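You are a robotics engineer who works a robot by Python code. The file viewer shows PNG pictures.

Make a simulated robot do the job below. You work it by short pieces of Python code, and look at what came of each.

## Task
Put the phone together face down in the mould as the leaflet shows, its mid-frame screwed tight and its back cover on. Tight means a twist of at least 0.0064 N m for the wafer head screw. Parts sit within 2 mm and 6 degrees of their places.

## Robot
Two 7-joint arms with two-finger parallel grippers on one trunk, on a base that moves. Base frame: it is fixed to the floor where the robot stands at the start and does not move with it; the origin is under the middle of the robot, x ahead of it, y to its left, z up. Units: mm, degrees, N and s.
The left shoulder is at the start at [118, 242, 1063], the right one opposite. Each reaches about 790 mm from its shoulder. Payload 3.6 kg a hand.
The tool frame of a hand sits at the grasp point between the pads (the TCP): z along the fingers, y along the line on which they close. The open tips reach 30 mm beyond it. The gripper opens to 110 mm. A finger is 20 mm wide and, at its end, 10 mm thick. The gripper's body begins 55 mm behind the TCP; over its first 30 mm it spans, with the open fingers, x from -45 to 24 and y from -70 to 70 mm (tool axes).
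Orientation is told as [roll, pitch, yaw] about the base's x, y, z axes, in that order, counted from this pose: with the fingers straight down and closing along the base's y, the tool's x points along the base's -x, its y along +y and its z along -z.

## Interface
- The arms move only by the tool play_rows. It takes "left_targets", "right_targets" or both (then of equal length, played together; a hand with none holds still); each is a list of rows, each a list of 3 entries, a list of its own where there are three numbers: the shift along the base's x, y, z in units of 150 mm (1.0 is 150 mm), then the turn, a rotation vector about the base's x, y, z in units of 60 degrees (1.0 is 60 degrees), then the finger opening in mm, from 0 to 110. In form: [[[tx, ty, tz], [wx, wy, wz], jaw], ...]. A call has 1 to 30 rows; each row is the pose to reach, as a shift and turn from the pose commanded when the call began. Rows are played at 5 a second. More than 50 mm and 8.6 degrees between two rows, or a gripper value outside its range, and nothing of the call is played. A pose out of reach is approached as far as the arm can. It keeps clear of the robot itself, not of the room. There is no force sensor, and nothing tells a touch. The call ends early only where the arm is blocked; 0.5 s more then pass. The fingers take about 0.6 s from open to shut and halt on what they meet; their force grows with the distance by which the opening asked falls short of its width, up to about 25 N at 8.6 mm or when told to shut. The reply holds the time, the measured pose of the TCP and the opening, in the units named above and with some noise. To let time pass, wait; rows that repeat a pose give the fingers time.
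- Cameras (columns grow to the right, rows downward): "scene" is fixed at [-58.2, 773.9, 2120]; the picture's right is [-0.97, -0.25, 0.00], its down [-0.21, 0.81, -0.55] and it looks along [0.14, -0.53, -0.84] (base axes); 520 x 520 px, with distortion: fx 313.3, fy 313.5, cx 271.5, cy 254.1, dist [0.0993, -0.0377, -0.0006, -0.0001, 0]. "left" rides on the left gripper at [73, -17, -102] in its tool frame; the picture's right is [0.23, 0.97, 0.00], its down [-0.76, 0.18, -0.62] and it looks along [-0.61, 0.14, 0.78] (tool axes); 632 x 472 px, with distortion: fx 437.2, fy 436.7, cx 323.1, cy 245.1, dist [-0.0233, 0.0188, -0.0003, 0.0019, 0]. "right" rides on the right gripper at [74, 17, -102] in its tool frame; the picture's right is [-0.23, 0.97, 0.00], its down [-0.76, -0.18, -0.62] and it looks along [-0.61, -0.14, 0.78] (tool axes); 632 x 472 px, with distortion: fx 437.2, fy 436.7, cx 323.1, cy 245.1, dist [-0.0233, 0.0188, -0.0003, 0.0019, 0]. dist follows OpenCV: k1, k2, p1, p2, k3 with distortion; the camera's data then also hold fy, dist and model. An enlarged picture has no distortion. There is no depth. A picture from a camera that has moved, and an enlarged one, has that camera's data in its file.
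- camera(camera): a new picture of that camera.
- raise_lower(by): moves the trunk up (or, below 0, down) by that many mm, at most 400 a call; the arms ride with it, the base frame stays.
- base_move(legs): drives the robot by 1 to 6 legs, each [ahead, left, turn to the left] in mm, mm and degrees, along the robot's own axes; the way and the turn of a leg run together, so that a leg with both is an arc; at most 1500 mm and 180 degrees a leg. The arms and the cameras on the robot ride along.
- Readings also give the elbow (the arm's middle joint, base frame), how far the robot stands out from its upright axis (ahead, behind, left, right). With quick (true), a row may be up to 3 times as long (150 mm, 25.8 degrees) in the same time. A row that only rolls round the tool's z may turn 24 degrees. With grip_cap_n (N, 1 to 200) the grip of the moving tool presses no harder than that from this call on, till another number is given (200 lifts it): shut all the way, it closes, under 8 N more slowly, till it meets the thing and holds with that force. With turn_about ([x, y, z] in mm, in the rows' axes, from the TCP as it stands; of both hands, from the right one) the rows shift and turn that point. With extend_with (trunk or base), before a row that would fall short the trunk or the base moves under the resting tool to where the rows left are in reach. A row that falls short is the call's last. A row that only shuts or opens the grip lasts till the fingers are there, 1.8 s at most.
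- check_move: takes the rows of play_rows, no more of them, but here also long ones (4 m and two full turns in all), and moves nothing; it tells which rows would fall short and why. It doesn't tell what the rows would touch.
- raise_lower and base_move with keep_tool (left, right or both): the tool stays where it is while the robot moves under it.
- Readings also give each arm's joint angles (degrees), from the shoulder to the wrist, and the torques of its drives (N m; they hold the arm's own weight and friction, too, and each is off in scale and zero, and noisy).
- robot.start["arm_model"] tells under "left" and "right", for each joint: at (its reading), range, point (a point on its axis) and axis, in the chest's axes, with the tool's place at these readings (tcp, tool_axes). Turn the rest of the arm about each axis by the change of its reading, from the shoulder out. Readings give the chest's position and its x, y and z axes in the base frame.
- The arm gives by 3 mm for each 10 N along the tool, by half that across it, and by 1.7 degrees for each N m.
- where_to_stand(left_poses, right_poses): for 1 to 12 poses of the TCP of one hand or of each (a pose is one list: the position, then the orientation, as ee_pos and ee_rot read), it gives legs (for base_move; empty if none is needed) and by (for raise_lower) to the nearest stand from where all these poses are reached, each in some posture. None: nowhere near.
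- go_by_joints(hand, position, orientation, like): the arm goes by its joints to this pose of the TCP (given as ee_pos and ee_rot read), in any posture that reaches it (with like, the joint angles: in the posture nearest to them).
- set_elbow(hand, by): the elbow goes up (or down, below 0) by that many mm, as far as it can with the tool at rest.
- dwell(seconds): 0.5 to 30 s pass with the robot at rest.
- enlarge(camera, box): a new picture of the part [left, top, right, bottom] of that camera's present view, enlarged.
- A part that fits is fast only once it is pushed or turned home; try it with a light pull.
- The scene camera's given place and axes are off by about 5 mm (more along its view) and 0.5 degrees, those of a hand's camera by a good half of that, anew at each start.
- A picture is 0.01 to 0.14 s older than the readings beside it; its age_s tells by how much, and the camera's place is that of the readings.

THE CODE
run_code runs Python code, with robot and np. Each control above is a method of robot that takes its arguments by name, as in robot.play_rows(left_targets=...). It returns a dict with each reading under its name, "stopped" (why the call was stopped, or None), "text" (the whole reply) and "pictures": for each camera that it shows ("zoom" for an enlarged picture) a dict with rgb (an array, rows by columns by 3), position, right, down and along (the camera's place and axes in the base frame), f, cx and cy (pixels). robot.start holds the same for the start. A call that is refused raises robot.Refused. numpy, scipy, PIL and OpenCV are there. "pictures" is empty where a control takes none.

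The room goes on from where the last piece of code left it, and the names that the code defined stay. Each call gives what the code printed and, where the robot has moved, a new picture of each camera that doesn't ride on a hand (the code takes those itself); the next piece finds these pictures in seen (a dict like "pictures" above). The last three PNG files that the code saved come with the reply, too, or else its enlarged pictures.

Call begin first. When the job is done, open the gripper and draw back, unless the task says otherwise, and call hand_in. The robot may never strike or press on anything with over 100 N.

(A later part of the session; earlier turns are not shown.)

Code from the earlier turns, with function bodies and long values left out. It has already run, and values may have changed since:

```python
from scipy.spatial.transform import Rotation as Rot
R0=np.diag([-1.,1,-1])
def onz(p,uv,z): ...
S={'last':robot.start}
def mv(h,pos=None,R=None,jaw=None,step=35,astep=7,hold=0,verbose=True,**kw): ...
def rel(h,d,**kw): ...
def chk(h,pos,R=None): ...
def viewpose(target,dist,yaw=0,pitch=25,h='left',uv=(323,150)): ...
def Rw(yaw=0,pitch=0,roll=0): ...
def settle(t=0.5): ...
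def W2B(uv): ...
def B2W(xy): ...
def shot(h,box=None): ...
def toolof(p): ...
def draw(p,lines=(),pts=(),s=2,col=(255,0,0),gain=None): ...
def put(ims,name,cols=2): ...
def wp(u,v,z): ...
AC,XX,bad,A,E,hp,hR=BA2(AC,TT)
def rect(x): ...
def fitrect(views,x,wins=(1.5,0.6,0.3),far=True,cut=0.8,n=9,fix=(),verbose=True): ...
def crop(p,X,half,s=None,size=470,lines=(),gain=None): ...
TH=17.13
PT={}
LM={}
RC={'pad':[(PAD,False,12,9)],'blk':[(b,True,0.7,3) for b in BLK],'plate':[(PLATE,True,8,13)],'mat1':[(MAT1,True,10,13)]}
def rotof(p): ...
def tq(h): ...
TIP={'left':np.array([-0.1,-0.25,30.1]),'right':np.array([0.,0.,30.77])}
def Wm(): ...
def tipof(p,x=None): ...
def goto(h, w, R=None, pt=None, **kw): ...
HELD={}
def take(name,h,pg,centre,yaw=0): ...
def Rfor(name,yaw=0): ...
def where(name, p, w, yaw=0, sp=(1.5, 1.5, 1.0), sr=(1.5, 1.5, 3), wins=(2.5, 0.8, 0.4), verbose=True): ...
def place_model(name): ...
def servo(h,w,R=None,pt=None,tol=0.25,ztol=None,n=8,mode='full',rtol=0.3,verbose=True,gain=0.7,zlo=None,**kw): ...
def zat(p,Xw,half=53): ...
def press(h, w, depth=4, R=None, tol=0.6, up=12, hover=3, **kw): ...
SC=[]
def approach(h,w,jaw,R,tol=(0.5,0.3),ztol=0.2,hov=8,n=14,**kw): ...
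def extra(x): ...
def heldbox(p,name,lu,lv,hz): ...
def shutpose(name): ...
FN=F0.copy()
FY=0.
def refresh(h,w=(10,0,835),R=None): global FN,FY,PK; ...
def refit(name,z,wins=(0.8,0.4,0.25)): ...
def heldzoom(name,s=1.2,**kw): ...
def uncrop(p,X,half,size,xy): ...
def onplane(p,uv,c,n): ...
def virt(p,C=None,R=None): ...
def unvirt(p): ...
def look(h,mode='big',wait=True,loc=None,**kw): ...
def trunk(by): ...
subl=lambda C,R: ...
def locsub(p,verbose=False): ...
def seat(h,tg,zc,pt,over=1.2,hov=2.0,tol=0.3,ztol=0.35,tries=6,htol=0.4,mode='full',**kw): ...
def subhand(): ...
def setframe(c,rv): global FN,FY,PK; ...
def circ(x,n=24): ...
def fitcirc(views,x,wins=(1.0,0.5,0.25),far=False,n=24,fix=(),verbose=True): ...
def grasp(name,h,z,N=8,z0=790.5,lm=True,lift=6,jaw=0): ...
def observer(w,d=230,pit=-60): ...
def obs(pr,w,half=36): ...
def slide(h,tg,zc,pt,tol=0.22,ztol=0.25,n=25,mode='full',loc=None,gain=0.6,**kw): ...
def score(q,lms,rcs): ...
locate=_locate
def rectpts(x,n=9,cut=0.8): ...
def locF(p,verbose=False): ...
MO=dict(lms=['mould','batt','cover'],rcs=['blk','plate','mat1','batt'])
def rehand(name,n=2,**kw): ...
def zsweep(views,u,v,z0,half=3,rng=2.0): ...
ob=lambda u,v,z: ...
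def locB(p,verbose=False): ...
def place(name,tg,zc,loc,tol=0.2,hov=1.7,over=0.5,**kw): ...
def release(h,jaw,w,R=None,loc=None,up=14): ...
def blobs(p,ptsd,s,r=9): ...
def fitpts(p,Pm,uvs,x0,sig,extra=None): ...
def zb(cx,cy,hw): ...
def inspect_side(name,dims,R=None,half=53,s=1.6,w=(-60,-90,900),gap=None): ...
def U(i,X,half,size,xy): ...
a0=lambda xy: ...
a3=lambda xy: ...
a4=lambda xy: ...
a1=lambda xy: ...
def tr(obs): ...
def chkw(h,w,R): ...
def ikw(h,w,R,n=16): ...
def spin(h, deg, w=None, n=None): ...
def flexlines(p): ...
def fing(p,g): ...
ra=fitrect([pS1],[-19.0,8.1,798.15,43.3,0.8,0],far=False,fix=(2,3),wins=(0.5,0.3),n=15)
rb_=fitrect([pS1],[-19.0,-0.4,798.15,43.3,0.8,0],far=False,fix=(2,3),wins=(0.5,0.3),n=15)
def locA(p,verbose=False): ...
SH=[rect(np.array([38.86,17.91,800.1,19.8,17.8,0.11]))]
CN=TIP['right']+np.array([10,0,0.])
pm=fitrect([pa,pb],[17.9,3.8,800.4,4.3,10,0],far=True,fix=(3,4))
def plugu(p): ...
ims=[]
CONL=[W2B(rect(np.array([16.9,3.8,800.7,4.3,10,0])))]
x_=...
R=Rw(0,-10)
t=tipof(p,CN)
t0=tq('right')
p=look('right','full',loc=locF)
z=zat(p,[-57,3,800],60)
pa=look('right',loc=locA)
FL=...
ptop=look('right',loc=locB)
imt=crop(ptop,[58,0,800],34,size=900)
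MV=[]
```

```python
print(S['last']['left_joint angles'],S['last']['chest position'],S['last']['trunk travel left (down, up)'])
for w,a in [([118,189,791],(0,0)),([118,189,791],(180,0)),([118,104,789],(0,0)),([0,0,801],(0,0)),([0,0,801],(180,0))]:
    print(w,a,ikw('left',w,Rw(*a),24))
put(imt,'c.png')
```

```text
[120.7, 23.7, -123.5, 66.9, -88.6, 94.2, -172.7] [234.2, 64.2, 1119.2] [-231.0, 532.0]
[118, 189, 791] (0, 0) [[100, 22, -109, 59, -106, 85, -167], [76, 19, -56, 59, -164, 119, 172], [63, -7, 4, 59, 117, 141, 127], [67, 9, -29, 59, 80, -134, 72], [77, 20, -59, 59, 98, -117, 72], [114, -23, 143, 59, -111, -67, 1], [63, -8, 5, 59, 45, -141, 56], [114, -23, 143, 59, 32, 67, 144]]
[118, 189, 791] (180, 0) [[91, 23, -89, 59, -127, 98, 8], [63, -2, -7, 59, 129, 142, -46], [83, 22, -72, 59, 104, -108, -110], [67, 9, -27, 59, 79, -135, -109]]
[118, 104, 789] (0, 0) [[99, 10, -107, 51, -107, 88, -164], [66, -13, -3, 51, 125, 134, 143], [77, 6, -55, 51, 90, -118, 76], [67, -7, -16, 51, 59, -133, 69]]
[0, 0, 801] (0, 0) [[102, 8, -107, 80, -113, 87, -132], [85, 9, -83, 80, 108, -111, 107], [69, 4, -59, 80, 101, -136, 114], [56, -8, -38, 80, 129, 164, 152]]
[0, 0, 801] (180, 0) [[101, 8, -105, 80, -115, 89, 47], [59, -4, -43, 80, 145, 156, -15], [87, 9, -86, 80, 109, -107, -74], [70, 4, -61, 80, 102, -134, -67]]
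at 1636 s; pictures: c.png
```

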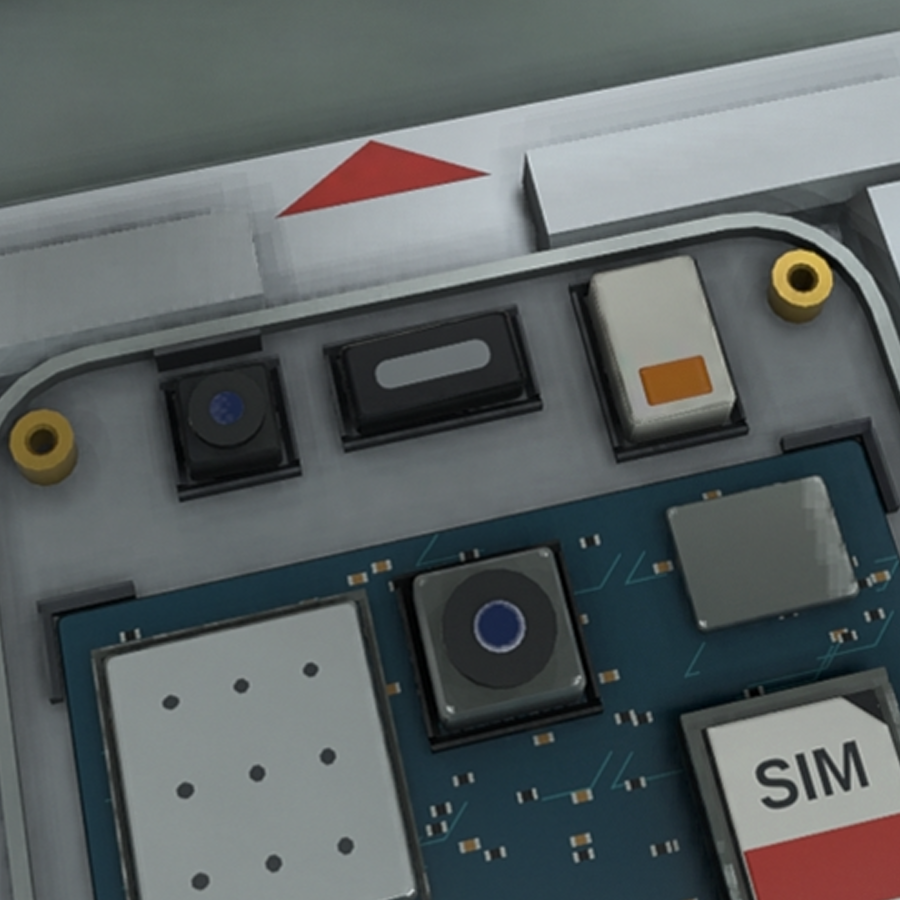

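```python
goto('left',[40,200,930],Rw(90,0),verbose=False); goto('left',[40,200,930],Rw(180,0),verbose=False); print(S['last']['left_joint angles'])
MV=[]
for w,R in [([95,185,880],Rw(180,10)),([40,180,830],Rw(180,0)),([120,180,830],Rw(180,8)),([120,150,830],Rw(230,-5))]:
    chkw('left',w,R); goto('left',w,R,jaw=110,verbose=False); MV.append(look('left'))
put([crop(MV[0],[118,189,794],80,size=1000)],'a.png',cols=1)
put([crop(MV[1],[70,189,794],42,size=750),crop(MV[2],[160,189,794],42,size=750)],'b.png',cols=2)
put([crop(MV[3],[150,189,794],55,size=900)],'c.png',cols=1)
```

```text
[127.7, 33.1, -123.0, 90.5, -92.9, 86.5, 24.6]
every row is in reach
  loc lm 24 edge 16 med 0.050 corr [-1.28  1.02 -0.07  0.02  0.01 -0.  ] sd [0.25 0.24 0.18 0.06 0.06 0.03]
every row is in reach
  loc lm 15 edge 24 med 0.097 corr [-0.77  1.11  0.48 -0.04 -0.    0.03] sd [0.17 0.18 0.2  0.06 0.06 0.03]
every row is in reach
  loc lm 24 edge 0 med 0.049 corr [-0.85  0.39  0.72 -0.01  0.   -0.06] sd [0.21 0.22 0.18 0.05 0.06 0.04]
every row is in reach
  loc lm 20 edge 3 med 0.041 corr [-0.52  1.2   0.22  0.04  0.01  0.04] sd [0.21 0.18 0.2  0.05 0.06 0.04]
at 1649 s; pictures: scene, a.png, b.png, c.png
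```

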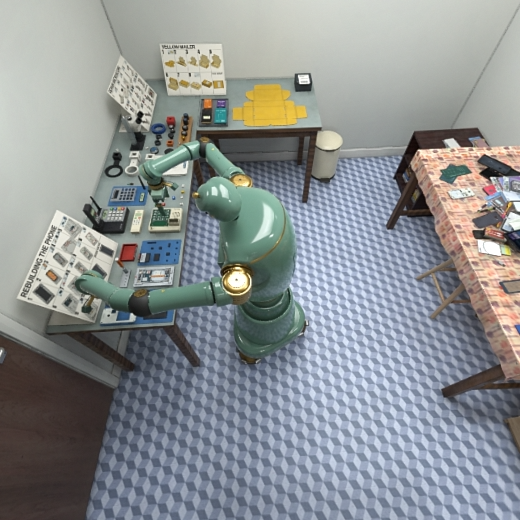

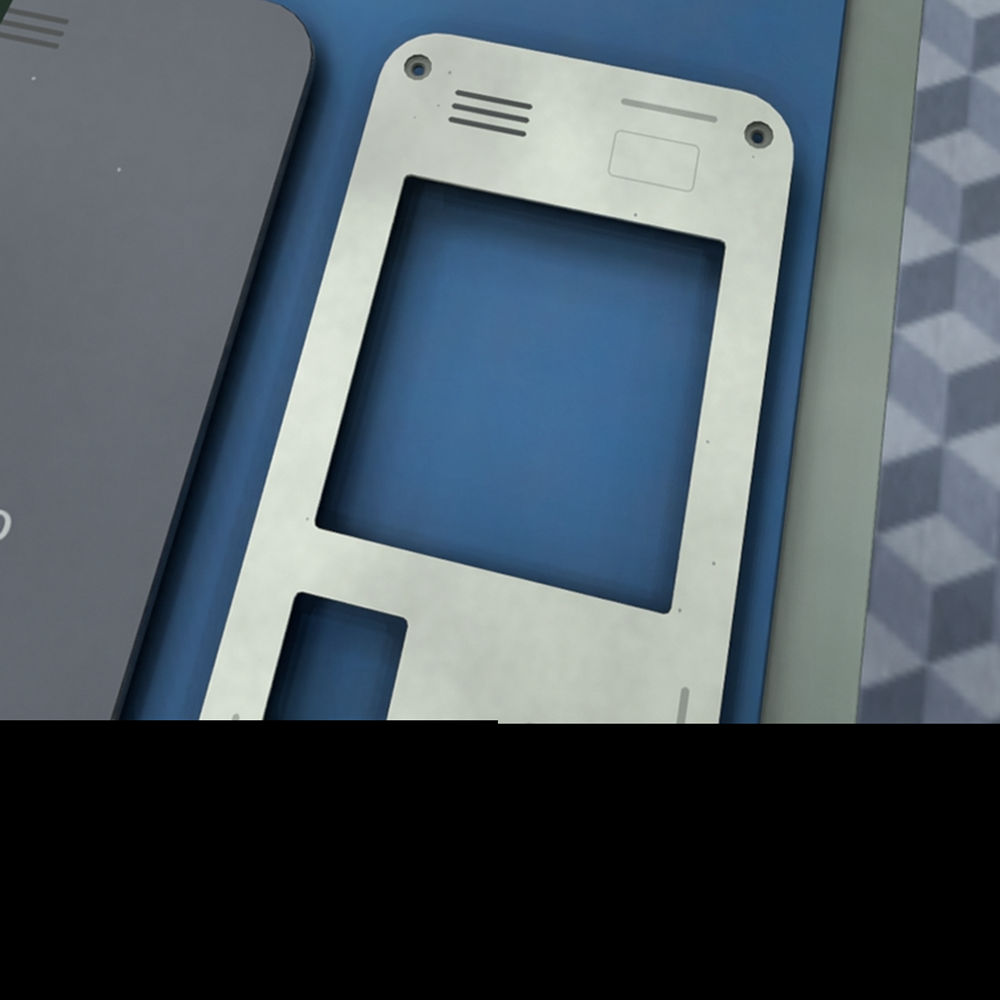

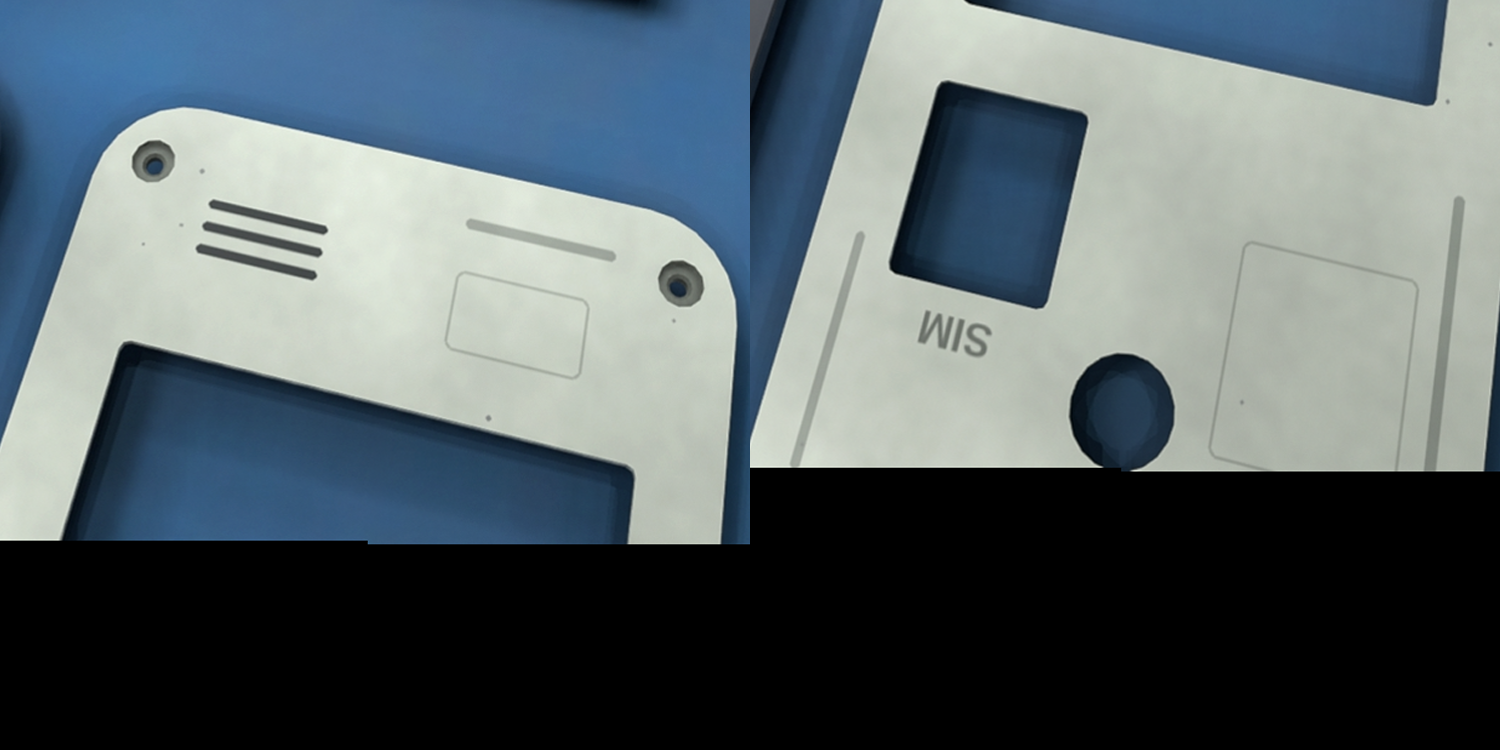

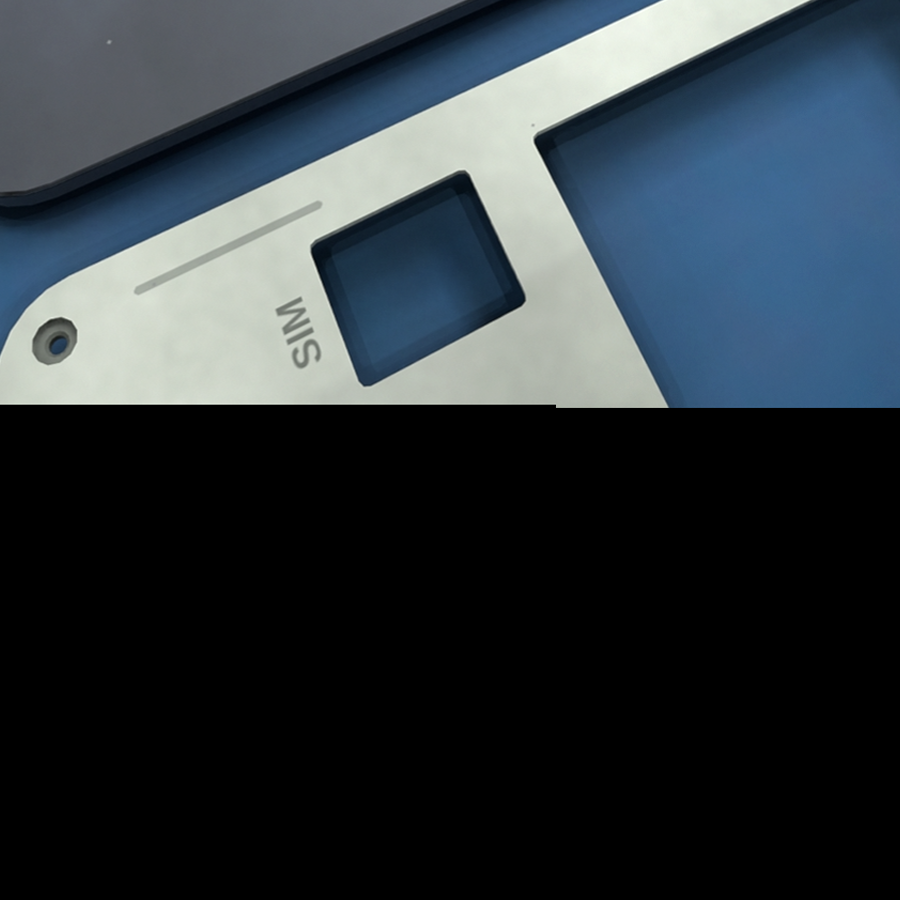

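```python
goto('left',[150,185,850],Rw(180,-5),verbose=False); MV.append(look('left'))
goto('left',[60,185,860],Rw(180,0),verbose=False)
vs_=[v for v in AC if np.linalg.norm(B2W(v['position'])[:2]-[118,189])<330]+MV; print(len(vs_))
def on(i,X,half,size,xy,z=794.8): return B2W(onz(MV[i],uncrop(MV[i],X,half,size,xy),z))
print(on(0,[118,189,794],80,1000,(418,67)),on(0,[118,189,794],80,1000,(758,135)),on(3,[150,189,794],55,900,(55,340)))
xm=fitrect(vs_,[118,189,794.8,144,70,0],far=True,cut=9,n=15,wins=(2.5,1,0.4))
HO=[]
for su,sv in [(1,1),(1,-1),(-1,1),(-1,-1)]:
    HO.append(fitcirc(vs_,[xm[0]+su*65.12,xm[1]+sv*29.07,xm[2],2.3],wins=(1.0,0.5,0.25),fix=(2,)))
wb=fitrect(MV,[xm[0]-19,xm[1],xm[2],56,54,0],far=False,cut=2,fix=(2,),wins=(2.5,1,0.4))
ws=fitrect(MV,[xm[0]+27,xm[1]-18,xm[2],20,16.5,0],far=False,cut=2,fix=(2,),wins=(2.5,1,0.4))
wc=fitcirc(MV,[xm[0]+44,xm[1],xm[2],5.7],wins=(1.5,0.5,0.25),fix=(2,))
L_=[rect(xm),rect(wb),rect(ws),circ(wc)]+[circ(h_) for h_ in HO]
put([crop(MV[0],[100,189,794],62,size=750,lines=L_),crop(MV[4],[150,189,794],50,size=750,lines=L_)],'a.png',cols=2)
```

```text
loc lm 24 edge 7 med 0.057 corr [-0.51  0.9   0.86  0.03 -0.01  0.01] sd [0.21 0.23 0.22 0.04 0.06 0.04]
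29
[ 54.19 160.46 794.8 ] [ 54.27 218.35 794.8 ] [184.16 160.35 794.8 ]
[118.87 189.35 794.76 143.57  70.14  -0.  ] n [ 0 64 68 66] med 0.021
few
[184.27 160.29 794.76   2.36] n 48 med 0.036
[ 54.11 218.38 794.76   2.33] n 262 med 0.036
[ 54.11 160.31 794.76   2.34] n 359 med 0.031
[100.18 189.34 794.76  54.98  52.86   0.01] n [32 45 30 39] med 0.030
[146.24 171.34 794.76  19.91  16.9   -0.  ] n [27 36 33 35] med 0.029
[163.26 189.32 794.76   5.18] n 43 med 0.037
at 1653 s; pictures: scene, a.png
```

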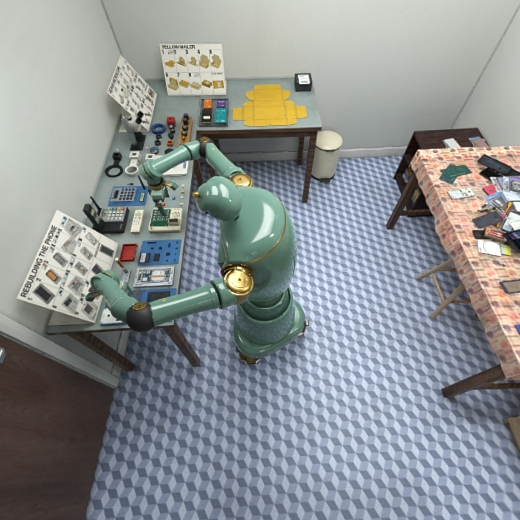

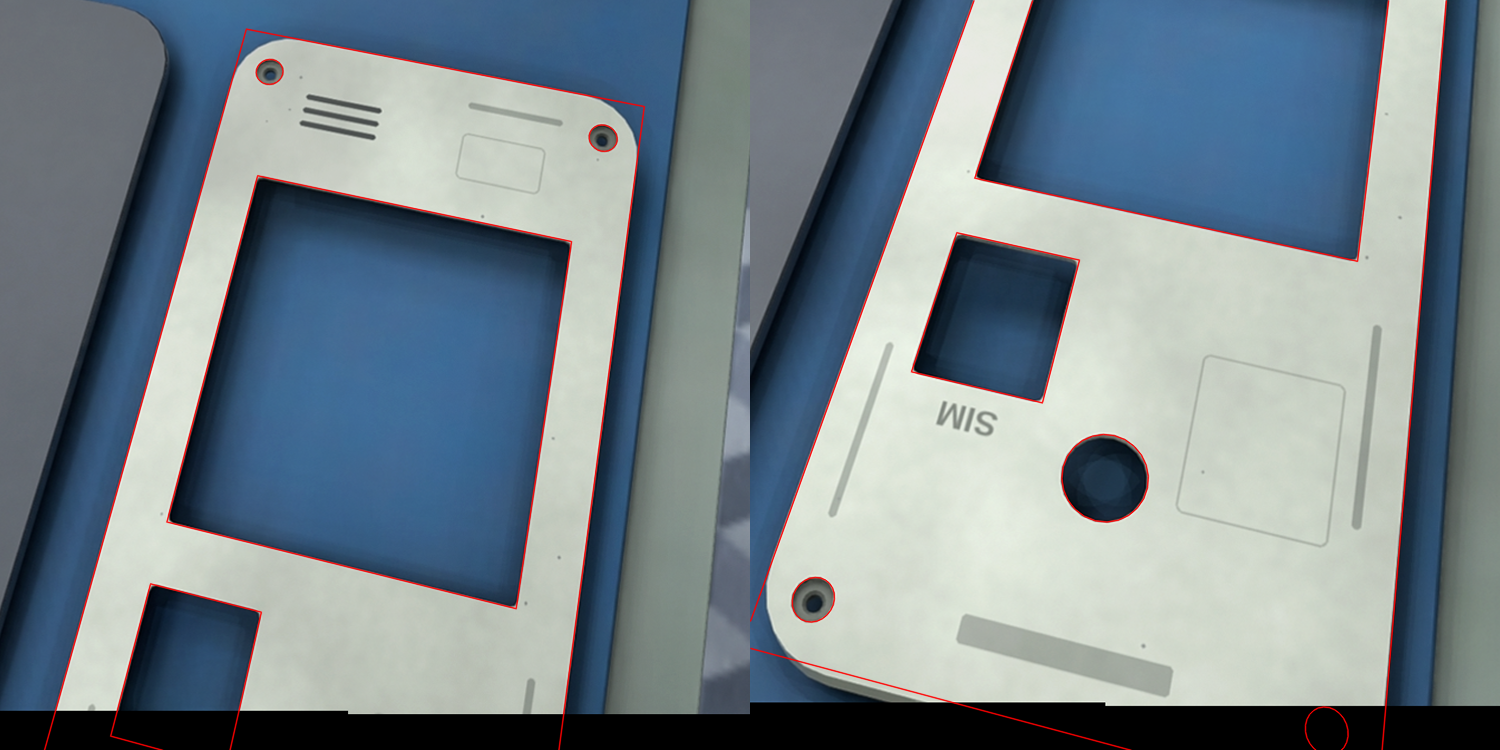

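```python
goto('left',[40,200,880],Rw(230,-10),verbose=False)
P,R=viewpose(wp(70,224,792),240,TH+270,-42,'left',uv=(323,150)); print(B2W(P+R@TIP['left'])); chk('left',P,R)
mv('left',P,R,verbose=False); ps_=look('left'); 
xm[0]=119.2; xm[3]=144.2
L_=[W2B(rect(xm)),W2B(rect(np.r_[xm[:2],790.5,xm[3:]]))]
put([draw(zat(ps_,[60,215,792],60),L_,s=1.2,gain=0.8),draw(zat(ps_,[55,135,790],53),L_,s=1.2,gain=0.8),draw(shot('left'),s=1.2),draw(zat(ps_,[115,224,792],70),L_,s=1.2,gain=0.8)],'a.png')
```

```text
[ 62.91 302.4  832.96]
every row is in reach
  loc lm 20 edge 78 med 0.130 corr [ 1.18 -1.43 -1.26 -0.08  0.1  -0.08] sd [0.09 0.14 0.07 0.01 0.01 0.01]
at 1657 s; pictures: scene, a.png
```

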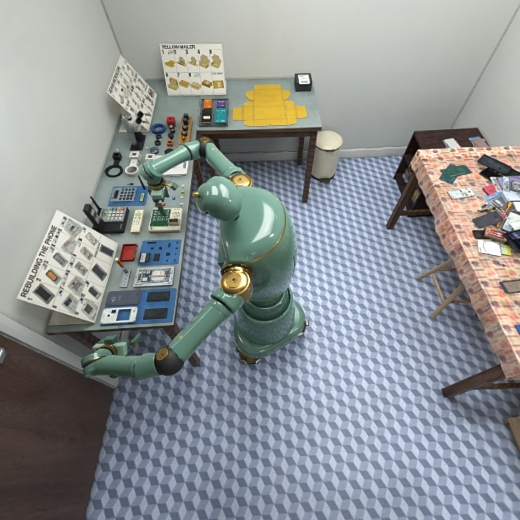

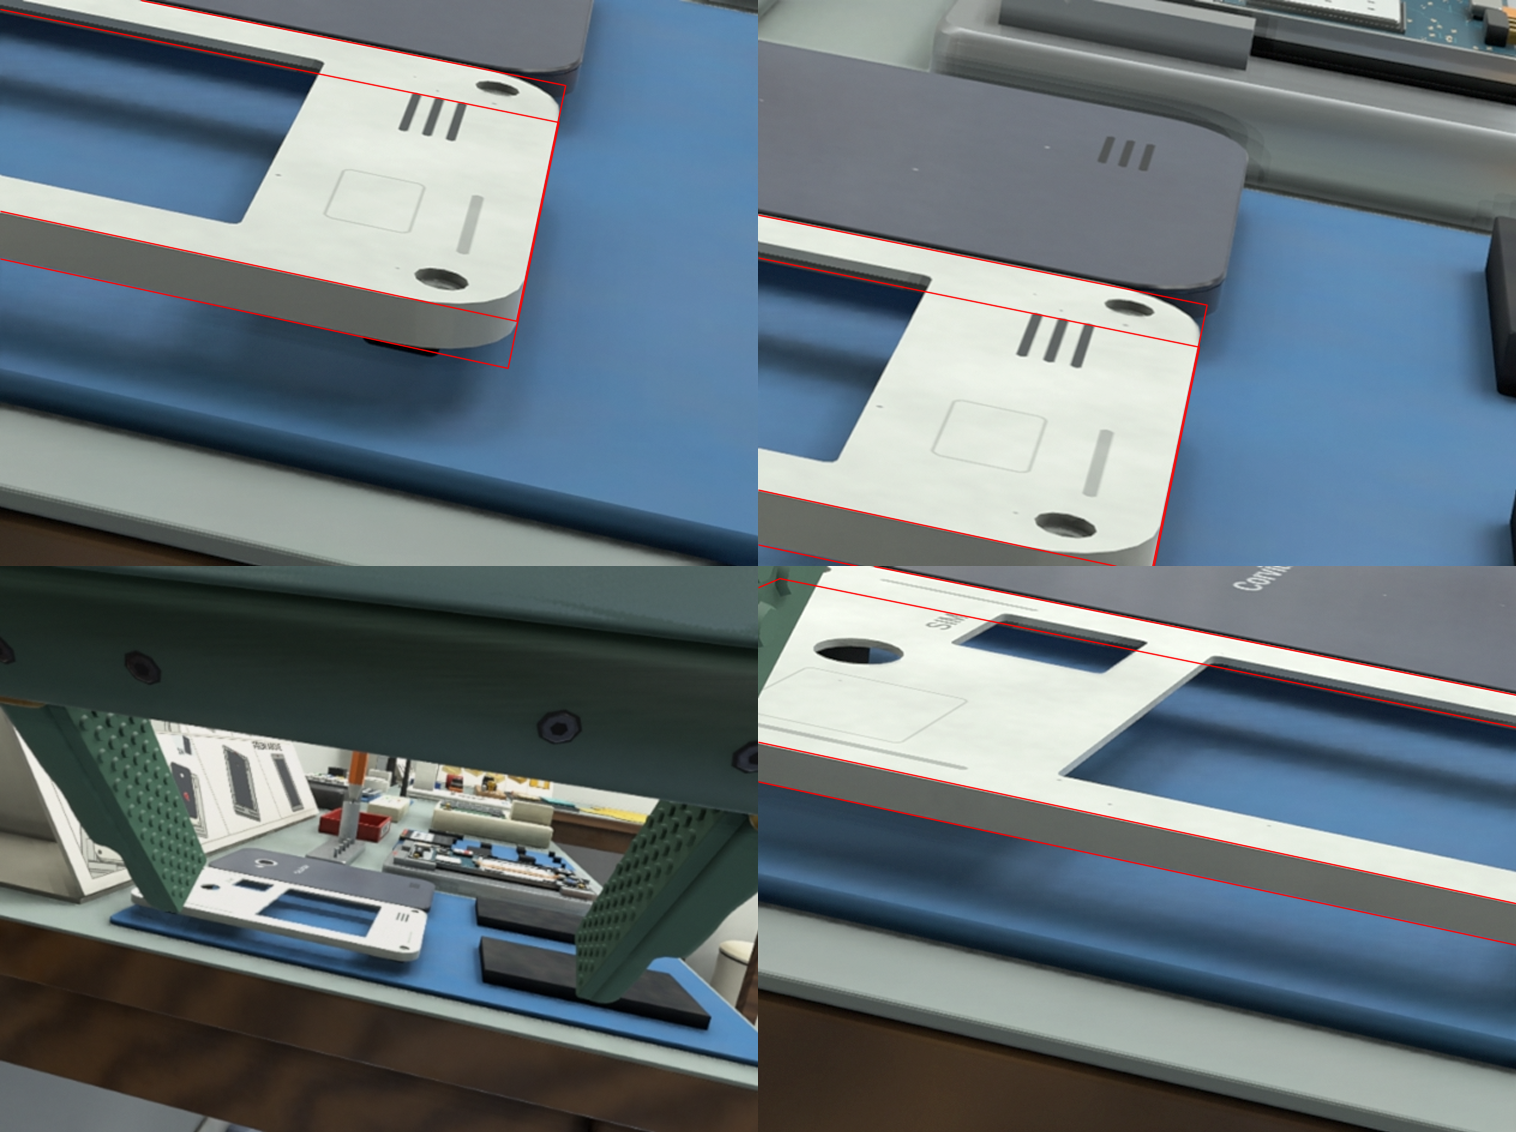

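```python
xm[:]=[119.2,189.34,794.76,144.2,70.14,0]; PT['mid']=xm.copy()
cz=lambda c:np.array([c[0],c[1],c[2],c[3],-1,0])
RC['mid']=[(xm.copy(),True,9,15),(wb.copy(),False,2,9),(ws.copy(),False,2,5),(cz(wc),False,0,4)]
goto('left',[40,260,880],Rw(250,-15),verbose=False); goto('left',[80,190,860],Rw(180,0),verbose=False)
p=approach('left',[122,189.34,791.7],74.5,Rw(180),tol=(0.8,0.35),ztol=0.3,n=10)
L_=[W2B(l) for l in [rect(xm),rect(wb),rect(ws),circ(wc)]]
put([draw(shot('left') if 0 else p,L_,s=1.6)],'a.png',cols=1)
```

```text
servo left it 2 at [122.33 189.45 799.98] err [0.33 0.11 0.28] rot err [0.13 0.12 0.11] sd [0.1  0.08 0.11] OK
servo left it 7 at [121.64 189.09 791.52] err [-0.36 -0.25 -0.18] rot err [-0.17  0.05  0.23] sd [0.11 0.12 0.12] OK
at 1672 s; pictures: scene, a.png
```

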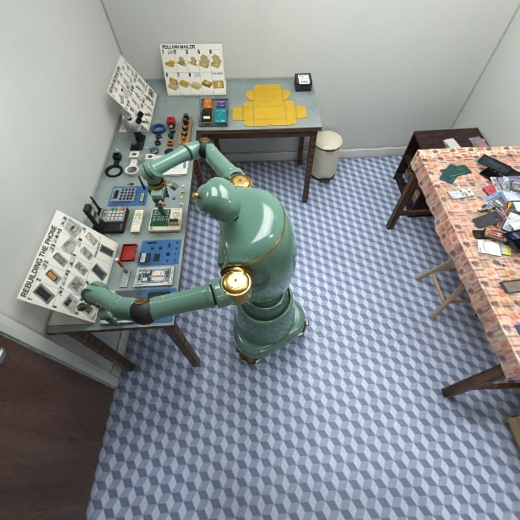

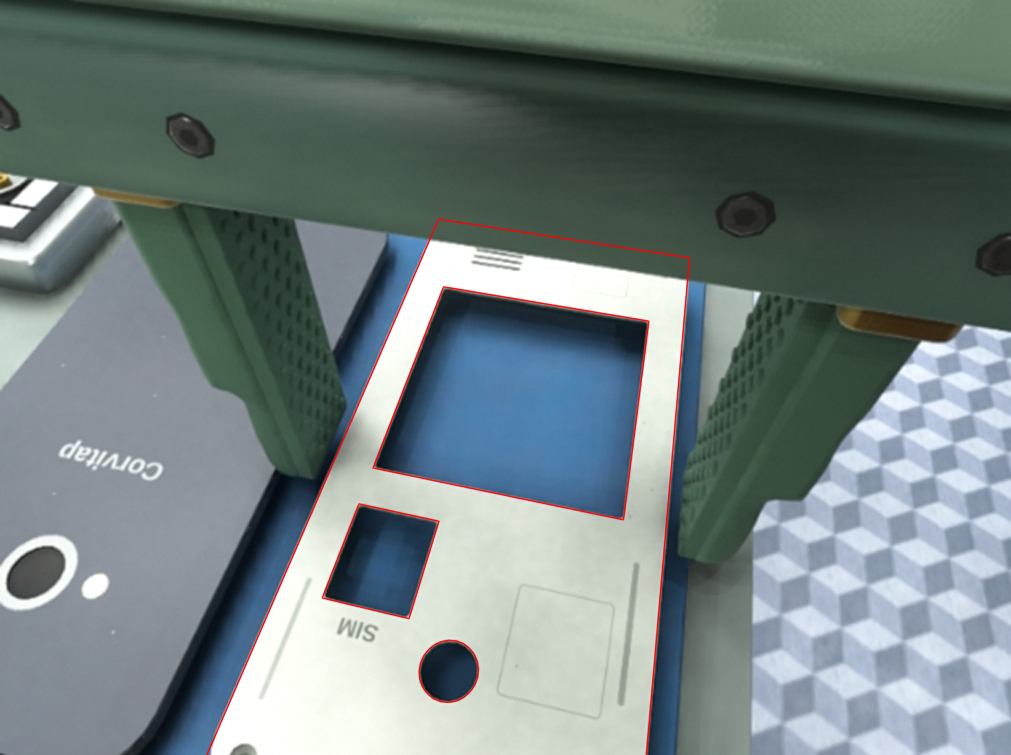

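```python
take('mid','left',None,[119.2,189.34,790.5],0)
r=mv('left',jaw=67,verbose=False,grip_cap_n=6); r=settle(1.0); print(r['left_finger_gap'])
r=mv('left',jaw=0,verbose=False,grip_cap_n=12); r=settle(1.0); print(r['left_finger_gap'])
pg=look('left'); print(tipof(pg)); H=HELD['mid']; H['pg']=pg; H['box']='big'; shutpose('mid')
rel('left',[0,0,12],step=4,verbose=False); q=rehand('mid'); print(S['last']['left_finger_gap'])
print('rel rot',Rot.from_matrix(R0.T@H['Rt']).as_euler('xyz',degrees=True))
put([draw(q,L_,s=0.55)],'a.png',cols=1)
```

```text
69.9
69.8
locate: too few
[121.78 188.97 791.39]
mid [-2.58 -0.36  0.87]
mid in tool [-2.45 -0.    0.76] tilt [ -0.59  -1.13 179.82]
  loc lm 9 edge 91 med 0.020 corr [-0.  0. -0.  0. -0.  0.] sd [0.04 0.02 0.08 0.1  0.06 0.03]
mid in tool [-2.45 -0.    0.76] tilt [ -0.59  -1.13 179.82]
69.8
rel rot [  -0.72    0.38 -179.83]
at 1678 s; pictures: scene, a.png
```

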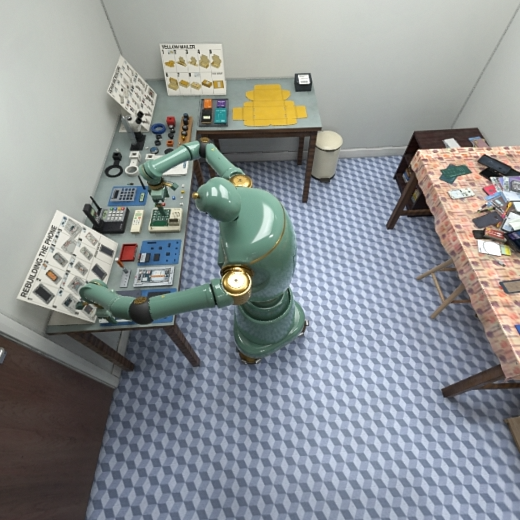

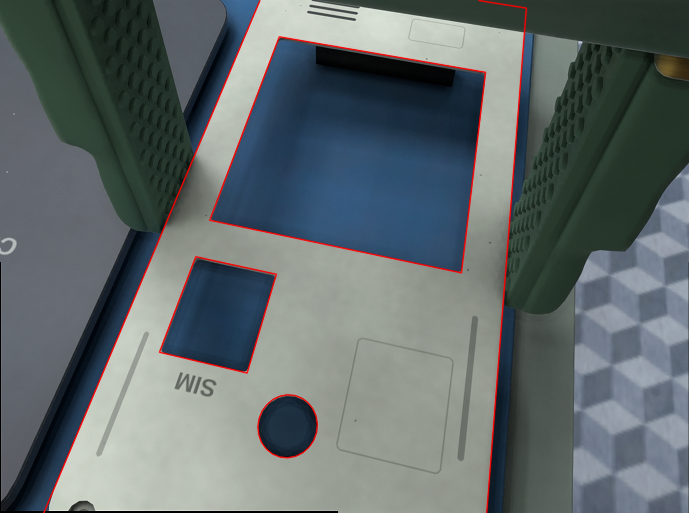

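```python
pt=H['pt']; Rm=Rfor('mid',FY)
goto('left',[119,189,845],pt=pt,step=15,verbose=False); goto('left',[0,170,845],Rm,pt=pt,step=25,verbose=False); goto('left',[0,0,845],pt=pt,step=25,verbose=False); goto('left',[0.8,0.5,815],pt=pt,step=12,verbose=False)
def locM(p,verbose=False):
    q=locate(p,['frame','mould','batt','cover'],['blk','plate','frame','mat1','batt'],verbose=verbose,sp=2.0)
    if not q['ok']: return q
    q2=locate(p,['frame'],['frame'],prior=q,centre=FN,sp=np.array([.4,.4,max(0.08,q['sd'][2])]),sr=np.array([.04,.04,.2]),wins=(0.7,0.4,0.3),verbose=verbose,minn=3)
    return q2 if q2['ok'] else q
p=look('left',loc=lambda p:locM(p,True)); print(tipof(p,pt),rotof(p))
p=servo('left',[FN[0],FN[1],806],Rm,pt=pt,tol=0.6,ztol=0.8,loc=locM)
p=look('left',loc=lambda p:locM(p,True)); print(tipof(p,pt),rotof(p))
FRL=[W2B(rect(np.r_[FN[:2],799.5,144.2,70.14,FY])),W2B(rect(ra)),W2B(rect(rb_))]
put([draw(p,FRL+[(l,(0,255,0)) for l in heldbox(p,'mid',144.2,70.14,4.26)],s=0.8)],'a.png',cols=1)
```

```text
loc lm 26 edge 25 med 0.029 corr [-1.46 -0.59 -1.4   0.01  0.02 -0.06] sd [0.13 0.16 0.18 0.05 0.05 0.03]
  loc lm 24 edge 0 med 0.023 corr [ 0.07  0.    0.11 -0.    0.01  0.  ] sd [0.1  0.06 0.16 0.04 0.04 0.11]
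[ -2.02   0.96 814.67] [  -0.75    0.48 -180.14]
servo left it 2 at [ -0.53  -0.35 805.96] err [-0.3  -0.23 -0.04] rot err [ 0.11 -0.14  0.06] sd [0.1  0.05 0.14] OK
  loc lm 24 edge 20 med 0.051 corr [-0.36 -0.04 -0.05  0.06  0.01  0.06] sd [0.17 0.19 0.17 0.06 0.06 0.04]
  loc lm 23 edge 0 med 0.016 corr [-0.02 -0.05 -0.02  0.   -0.    0.02] sd [0.1  0.05 0.15 0.04 0.04 0.11]
[ -0.59  -0.27 805.82] [  -0.81    0.5  -180.13]
at 1687 s; pictures: scene, a.png
```

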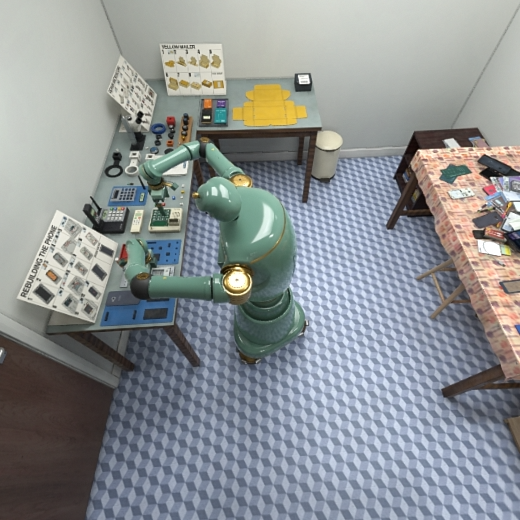

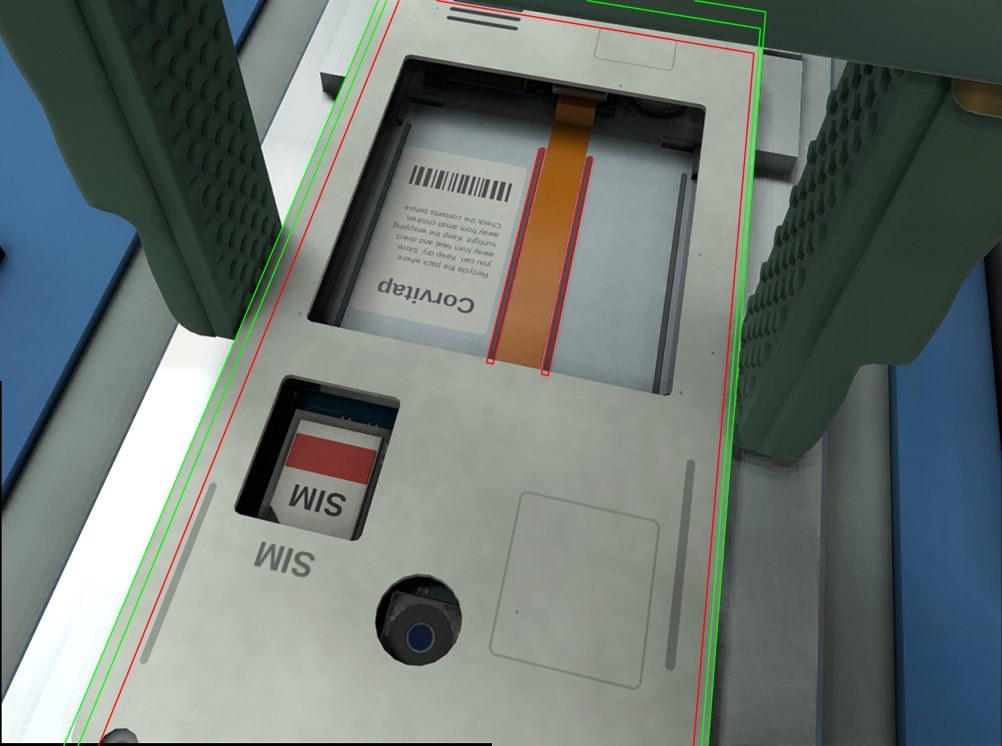

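```python
p=servo('left',[FN[0],FN[1],802.6],Rm,pt=pt,tol=0.22,ztol=0.5,n=14,loc=locM,gain=0.6,rtol=0.25); t0=tq('left')
for dz in (-1.3,-1.2,-1.2):
    t=tipof(p,pt); rel('left',Wm()@np.r_[(FN[:2]-t[:2])*0.5,dz],verbose=False); p=look('left','full',loc=locM); print(tipof(p,pt)-np.r_[FN[:2],799.5],rotof(p),(tq('left')-t0)[:3])
p=look('left',loc=locM); q=rehand('mid'); print(tipof(p,H['pt'])-np.r_[FN[:2],799.5], Wm().T@Rot.from_matrix(toolof(p)[1]@H['Rt']@Wm().T).as_rotvec(degrees=True))
put([draw(p,FRL+[(l,(0,255,0)) for l in heldbox(p,'mid',144.2,70.14,4.26)],s=0.8)],'a.png',cols=1)
```

```text
servo left it 14 at [  0.05   0.95 803.21] err [0.28 1.07 0.61] rot err [-0.1  -0.01  0.08] sd [0.09 0.05 0.11] not within tol
[-0.27 -0.05  2.06] [  -0.62    0.37 -180.08] [-0.09  0.38 -0.01]
[ 0.32 -0.14  0.57] [  -0.64    0.34 -180.09] [-0.21 -0.06 -0.11]
[ 0.13 -0.05  0.33] [  -0.65    0.36 -180.05] [-1.56 -0.22 -0.75]
mid in tool [-2.47 -0.    0.81] tilt [ -0.63  -1.09 179.82]
  loc lm 9 edge 96 med 0.024 corr [ 0.   -0.    0.    0.    0.    0.01] sd [0.04 0.02 0.08 0.09 0.06 0.03]
mid in tool [-2.47 -0.01  0.81] tilt [ -0.63  -1.1  179.83]
[0.2  0.08 0.31] [-0.07  0.02  0.09]
at 1705 s; pictures: scene, a.png
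```

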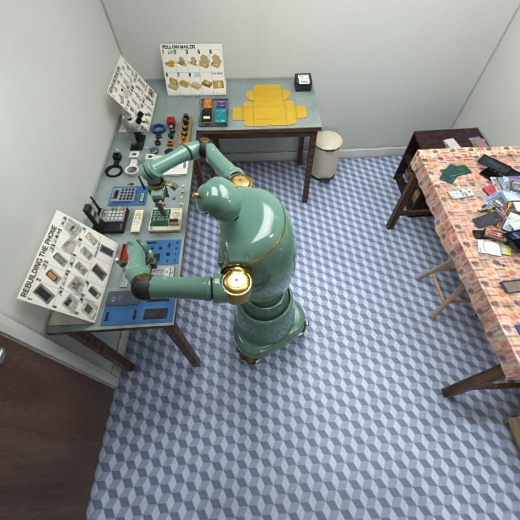

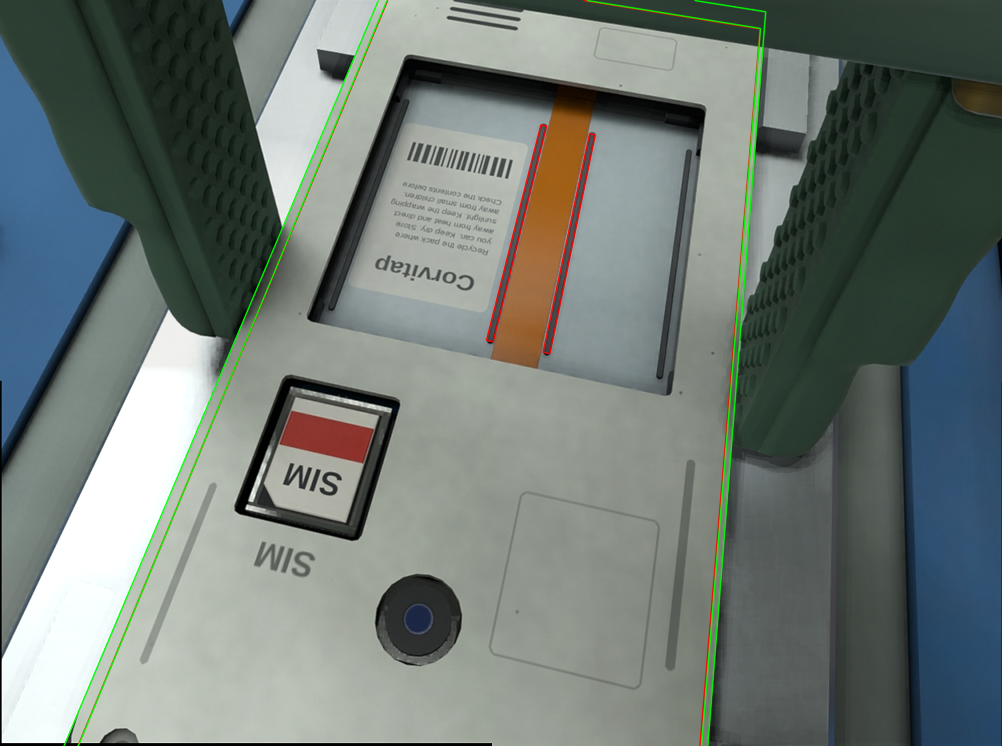

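```python
mv('left',jaw=76,verbose=False,grip_cap_n=200); settle(); rel('left',[0,0,15],step=5,verbose=False); mv('left',jaw=110,verbose=False)
goto('left',[10,0,870],Rw(180,0),verbose=False); pa=look('left',**MO)
c,rv=where('mid',pa,[FN[0],FN[1],799.5],sp=(1,1,1),sr=(1,1,1))
goto('left',[0,60,870],Rw(230,-15),verbose=False)
P,R=viewpose(wp(0,35,799),235,TH+270,-42,'left',uv=(323,150)); print(B2W(P+R@TIP['left'])); chk('left',P,R)
mv('left',P,R,verbose=False); ps_=look('left',**MO)
L_=[W2B(rect(np.r_[FN[:2],z_,144.2,70.14,0])) for z_ in (799.5,803.76)]
put([draw(zat(ps_,[-45,35,799],53),L_,s=1.2,gain=0.7),draw(zat(ps_,[45,35,799],53),L_,s=1.2,gain=0.7),draw(zat(ps_,[-45,35,799],53),s=1.2,gain=0.7),draw(zat(ps_,[45,35,799],53),s=1.2,gain=0.7)],'a.png')
```

```text
loc lm 3 edge 69 med 0.028 corr [ 0.45  0.18 -0.07 -0.01 -0.01 -0.  ] sd [0.19 0.2  0.14 0.04 0.05 0.03]
  loc lm 16 edge 106 med 0.029 corr [-0.28 -0.1  -0.1  -0.1  -0.07  0.04] sd [0.05 0.02 0.11 0.1  0.07 0.02]
mid lies at [  0.05  -0.02 799.6 ] rot [ 0.1   0.07 -0.04]
[ -6.6  108.8  838.08]
every row is in reach
  loc lm 18 edge 90 med 0.078 corr [ 0.03 -1.01  0.82  0.07 -0.03 -0.12] sd [0.07 0.06 0.04 0.01 0.01 0.01]
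at 1714 s; pictures: scene, a.png
```

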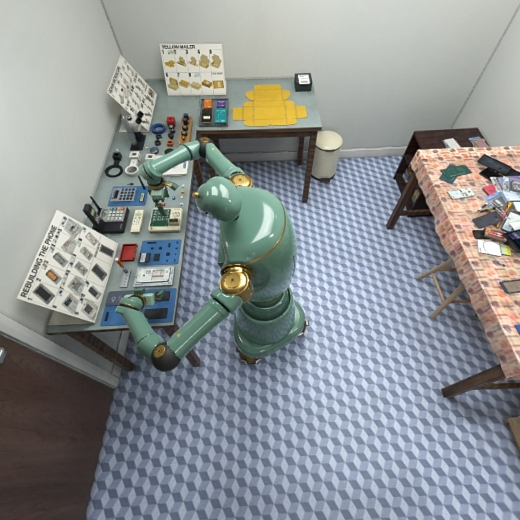

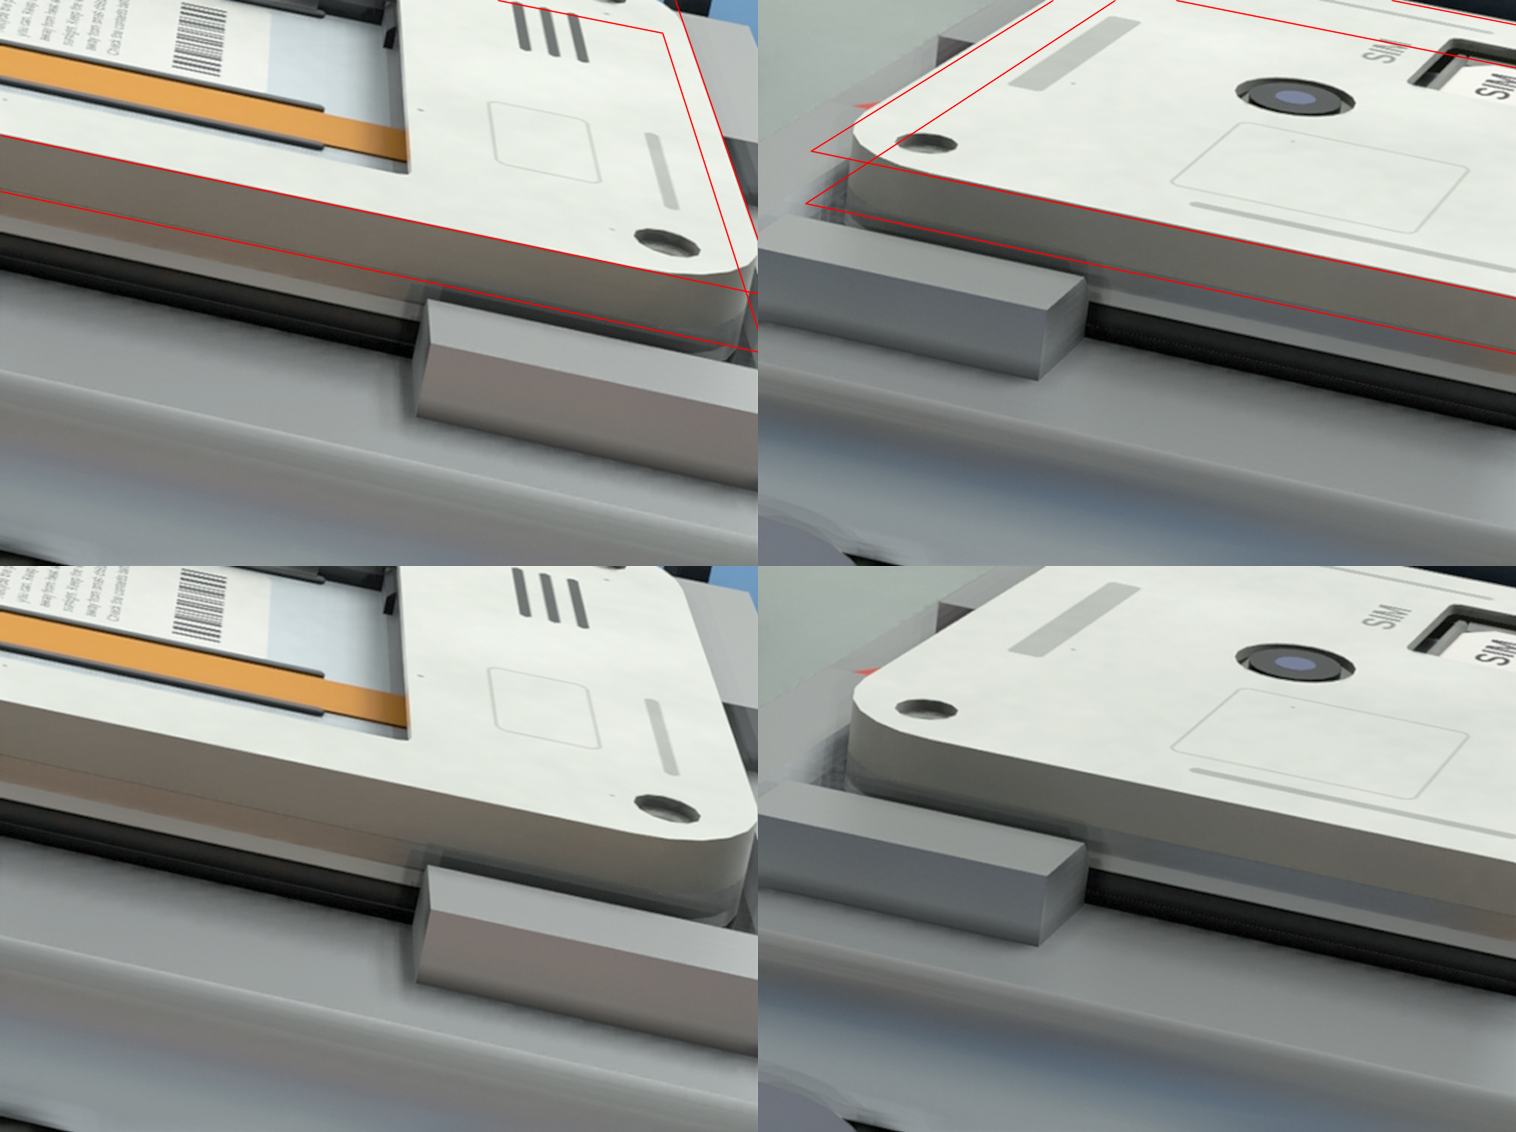

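```python
place_model('mid'); MC=c.copy()
LM['frame_all']=LM['frame']; LM['frame']=[l for l in LM['frame'] if -44<B2W(l['X'])[0]<5 and -23<B2W(l['X'])[1]<-2]; LM.pop('frame_all'); LM.pop('mb'); RCfr=RC.pop('frame'); RC.pop('pk',None)
print(list(LM),list(RC),SC)
P,R=viewpose(wp(130,5,797),235,TH+290,-45,'left',uv=(323,150)); print(B2W(P+R@TIP['left'])); chk('left',P,R)
rel('left',[0,0,25],verbose=False); mv('left',P,R,verbose=False); ps_=look('left',**MO)
put([draw(zat(ps_,[129,30,795],53),s=1.2,gain=0.8),draw(zat(ps_,[129,-5,795],53),s=1.2,gain=0.8),draw(shot('left'),s=1.2),draw(zat(ps_,[133,-32,830],80),s=1.2,gain=0.8)],'a.png')
```

```text
['batt', 'cover', 'mould', 'frame', 'mid'] ['blk', 'plate', 'mat1', 'batt', 'ris', 'mid'] [array([129.24,  38.14, 795.58]), array([129.06,  22.19, 795.88]), array([129.15,   6.15, 795.71]), array([129.02,  -9.6 , 796.05])]
[ 97.9   73.92 832.16]
every row is in reach
  loc lm 1 edge 38 med 0.093 corr [ 0.99 -2.02 -0.04  0.08 -0.05 -0.01] sd [0.22 0.3  0.3  0.05 0.05 0.04]
at 1716 s; pictures: scene, a.png
```

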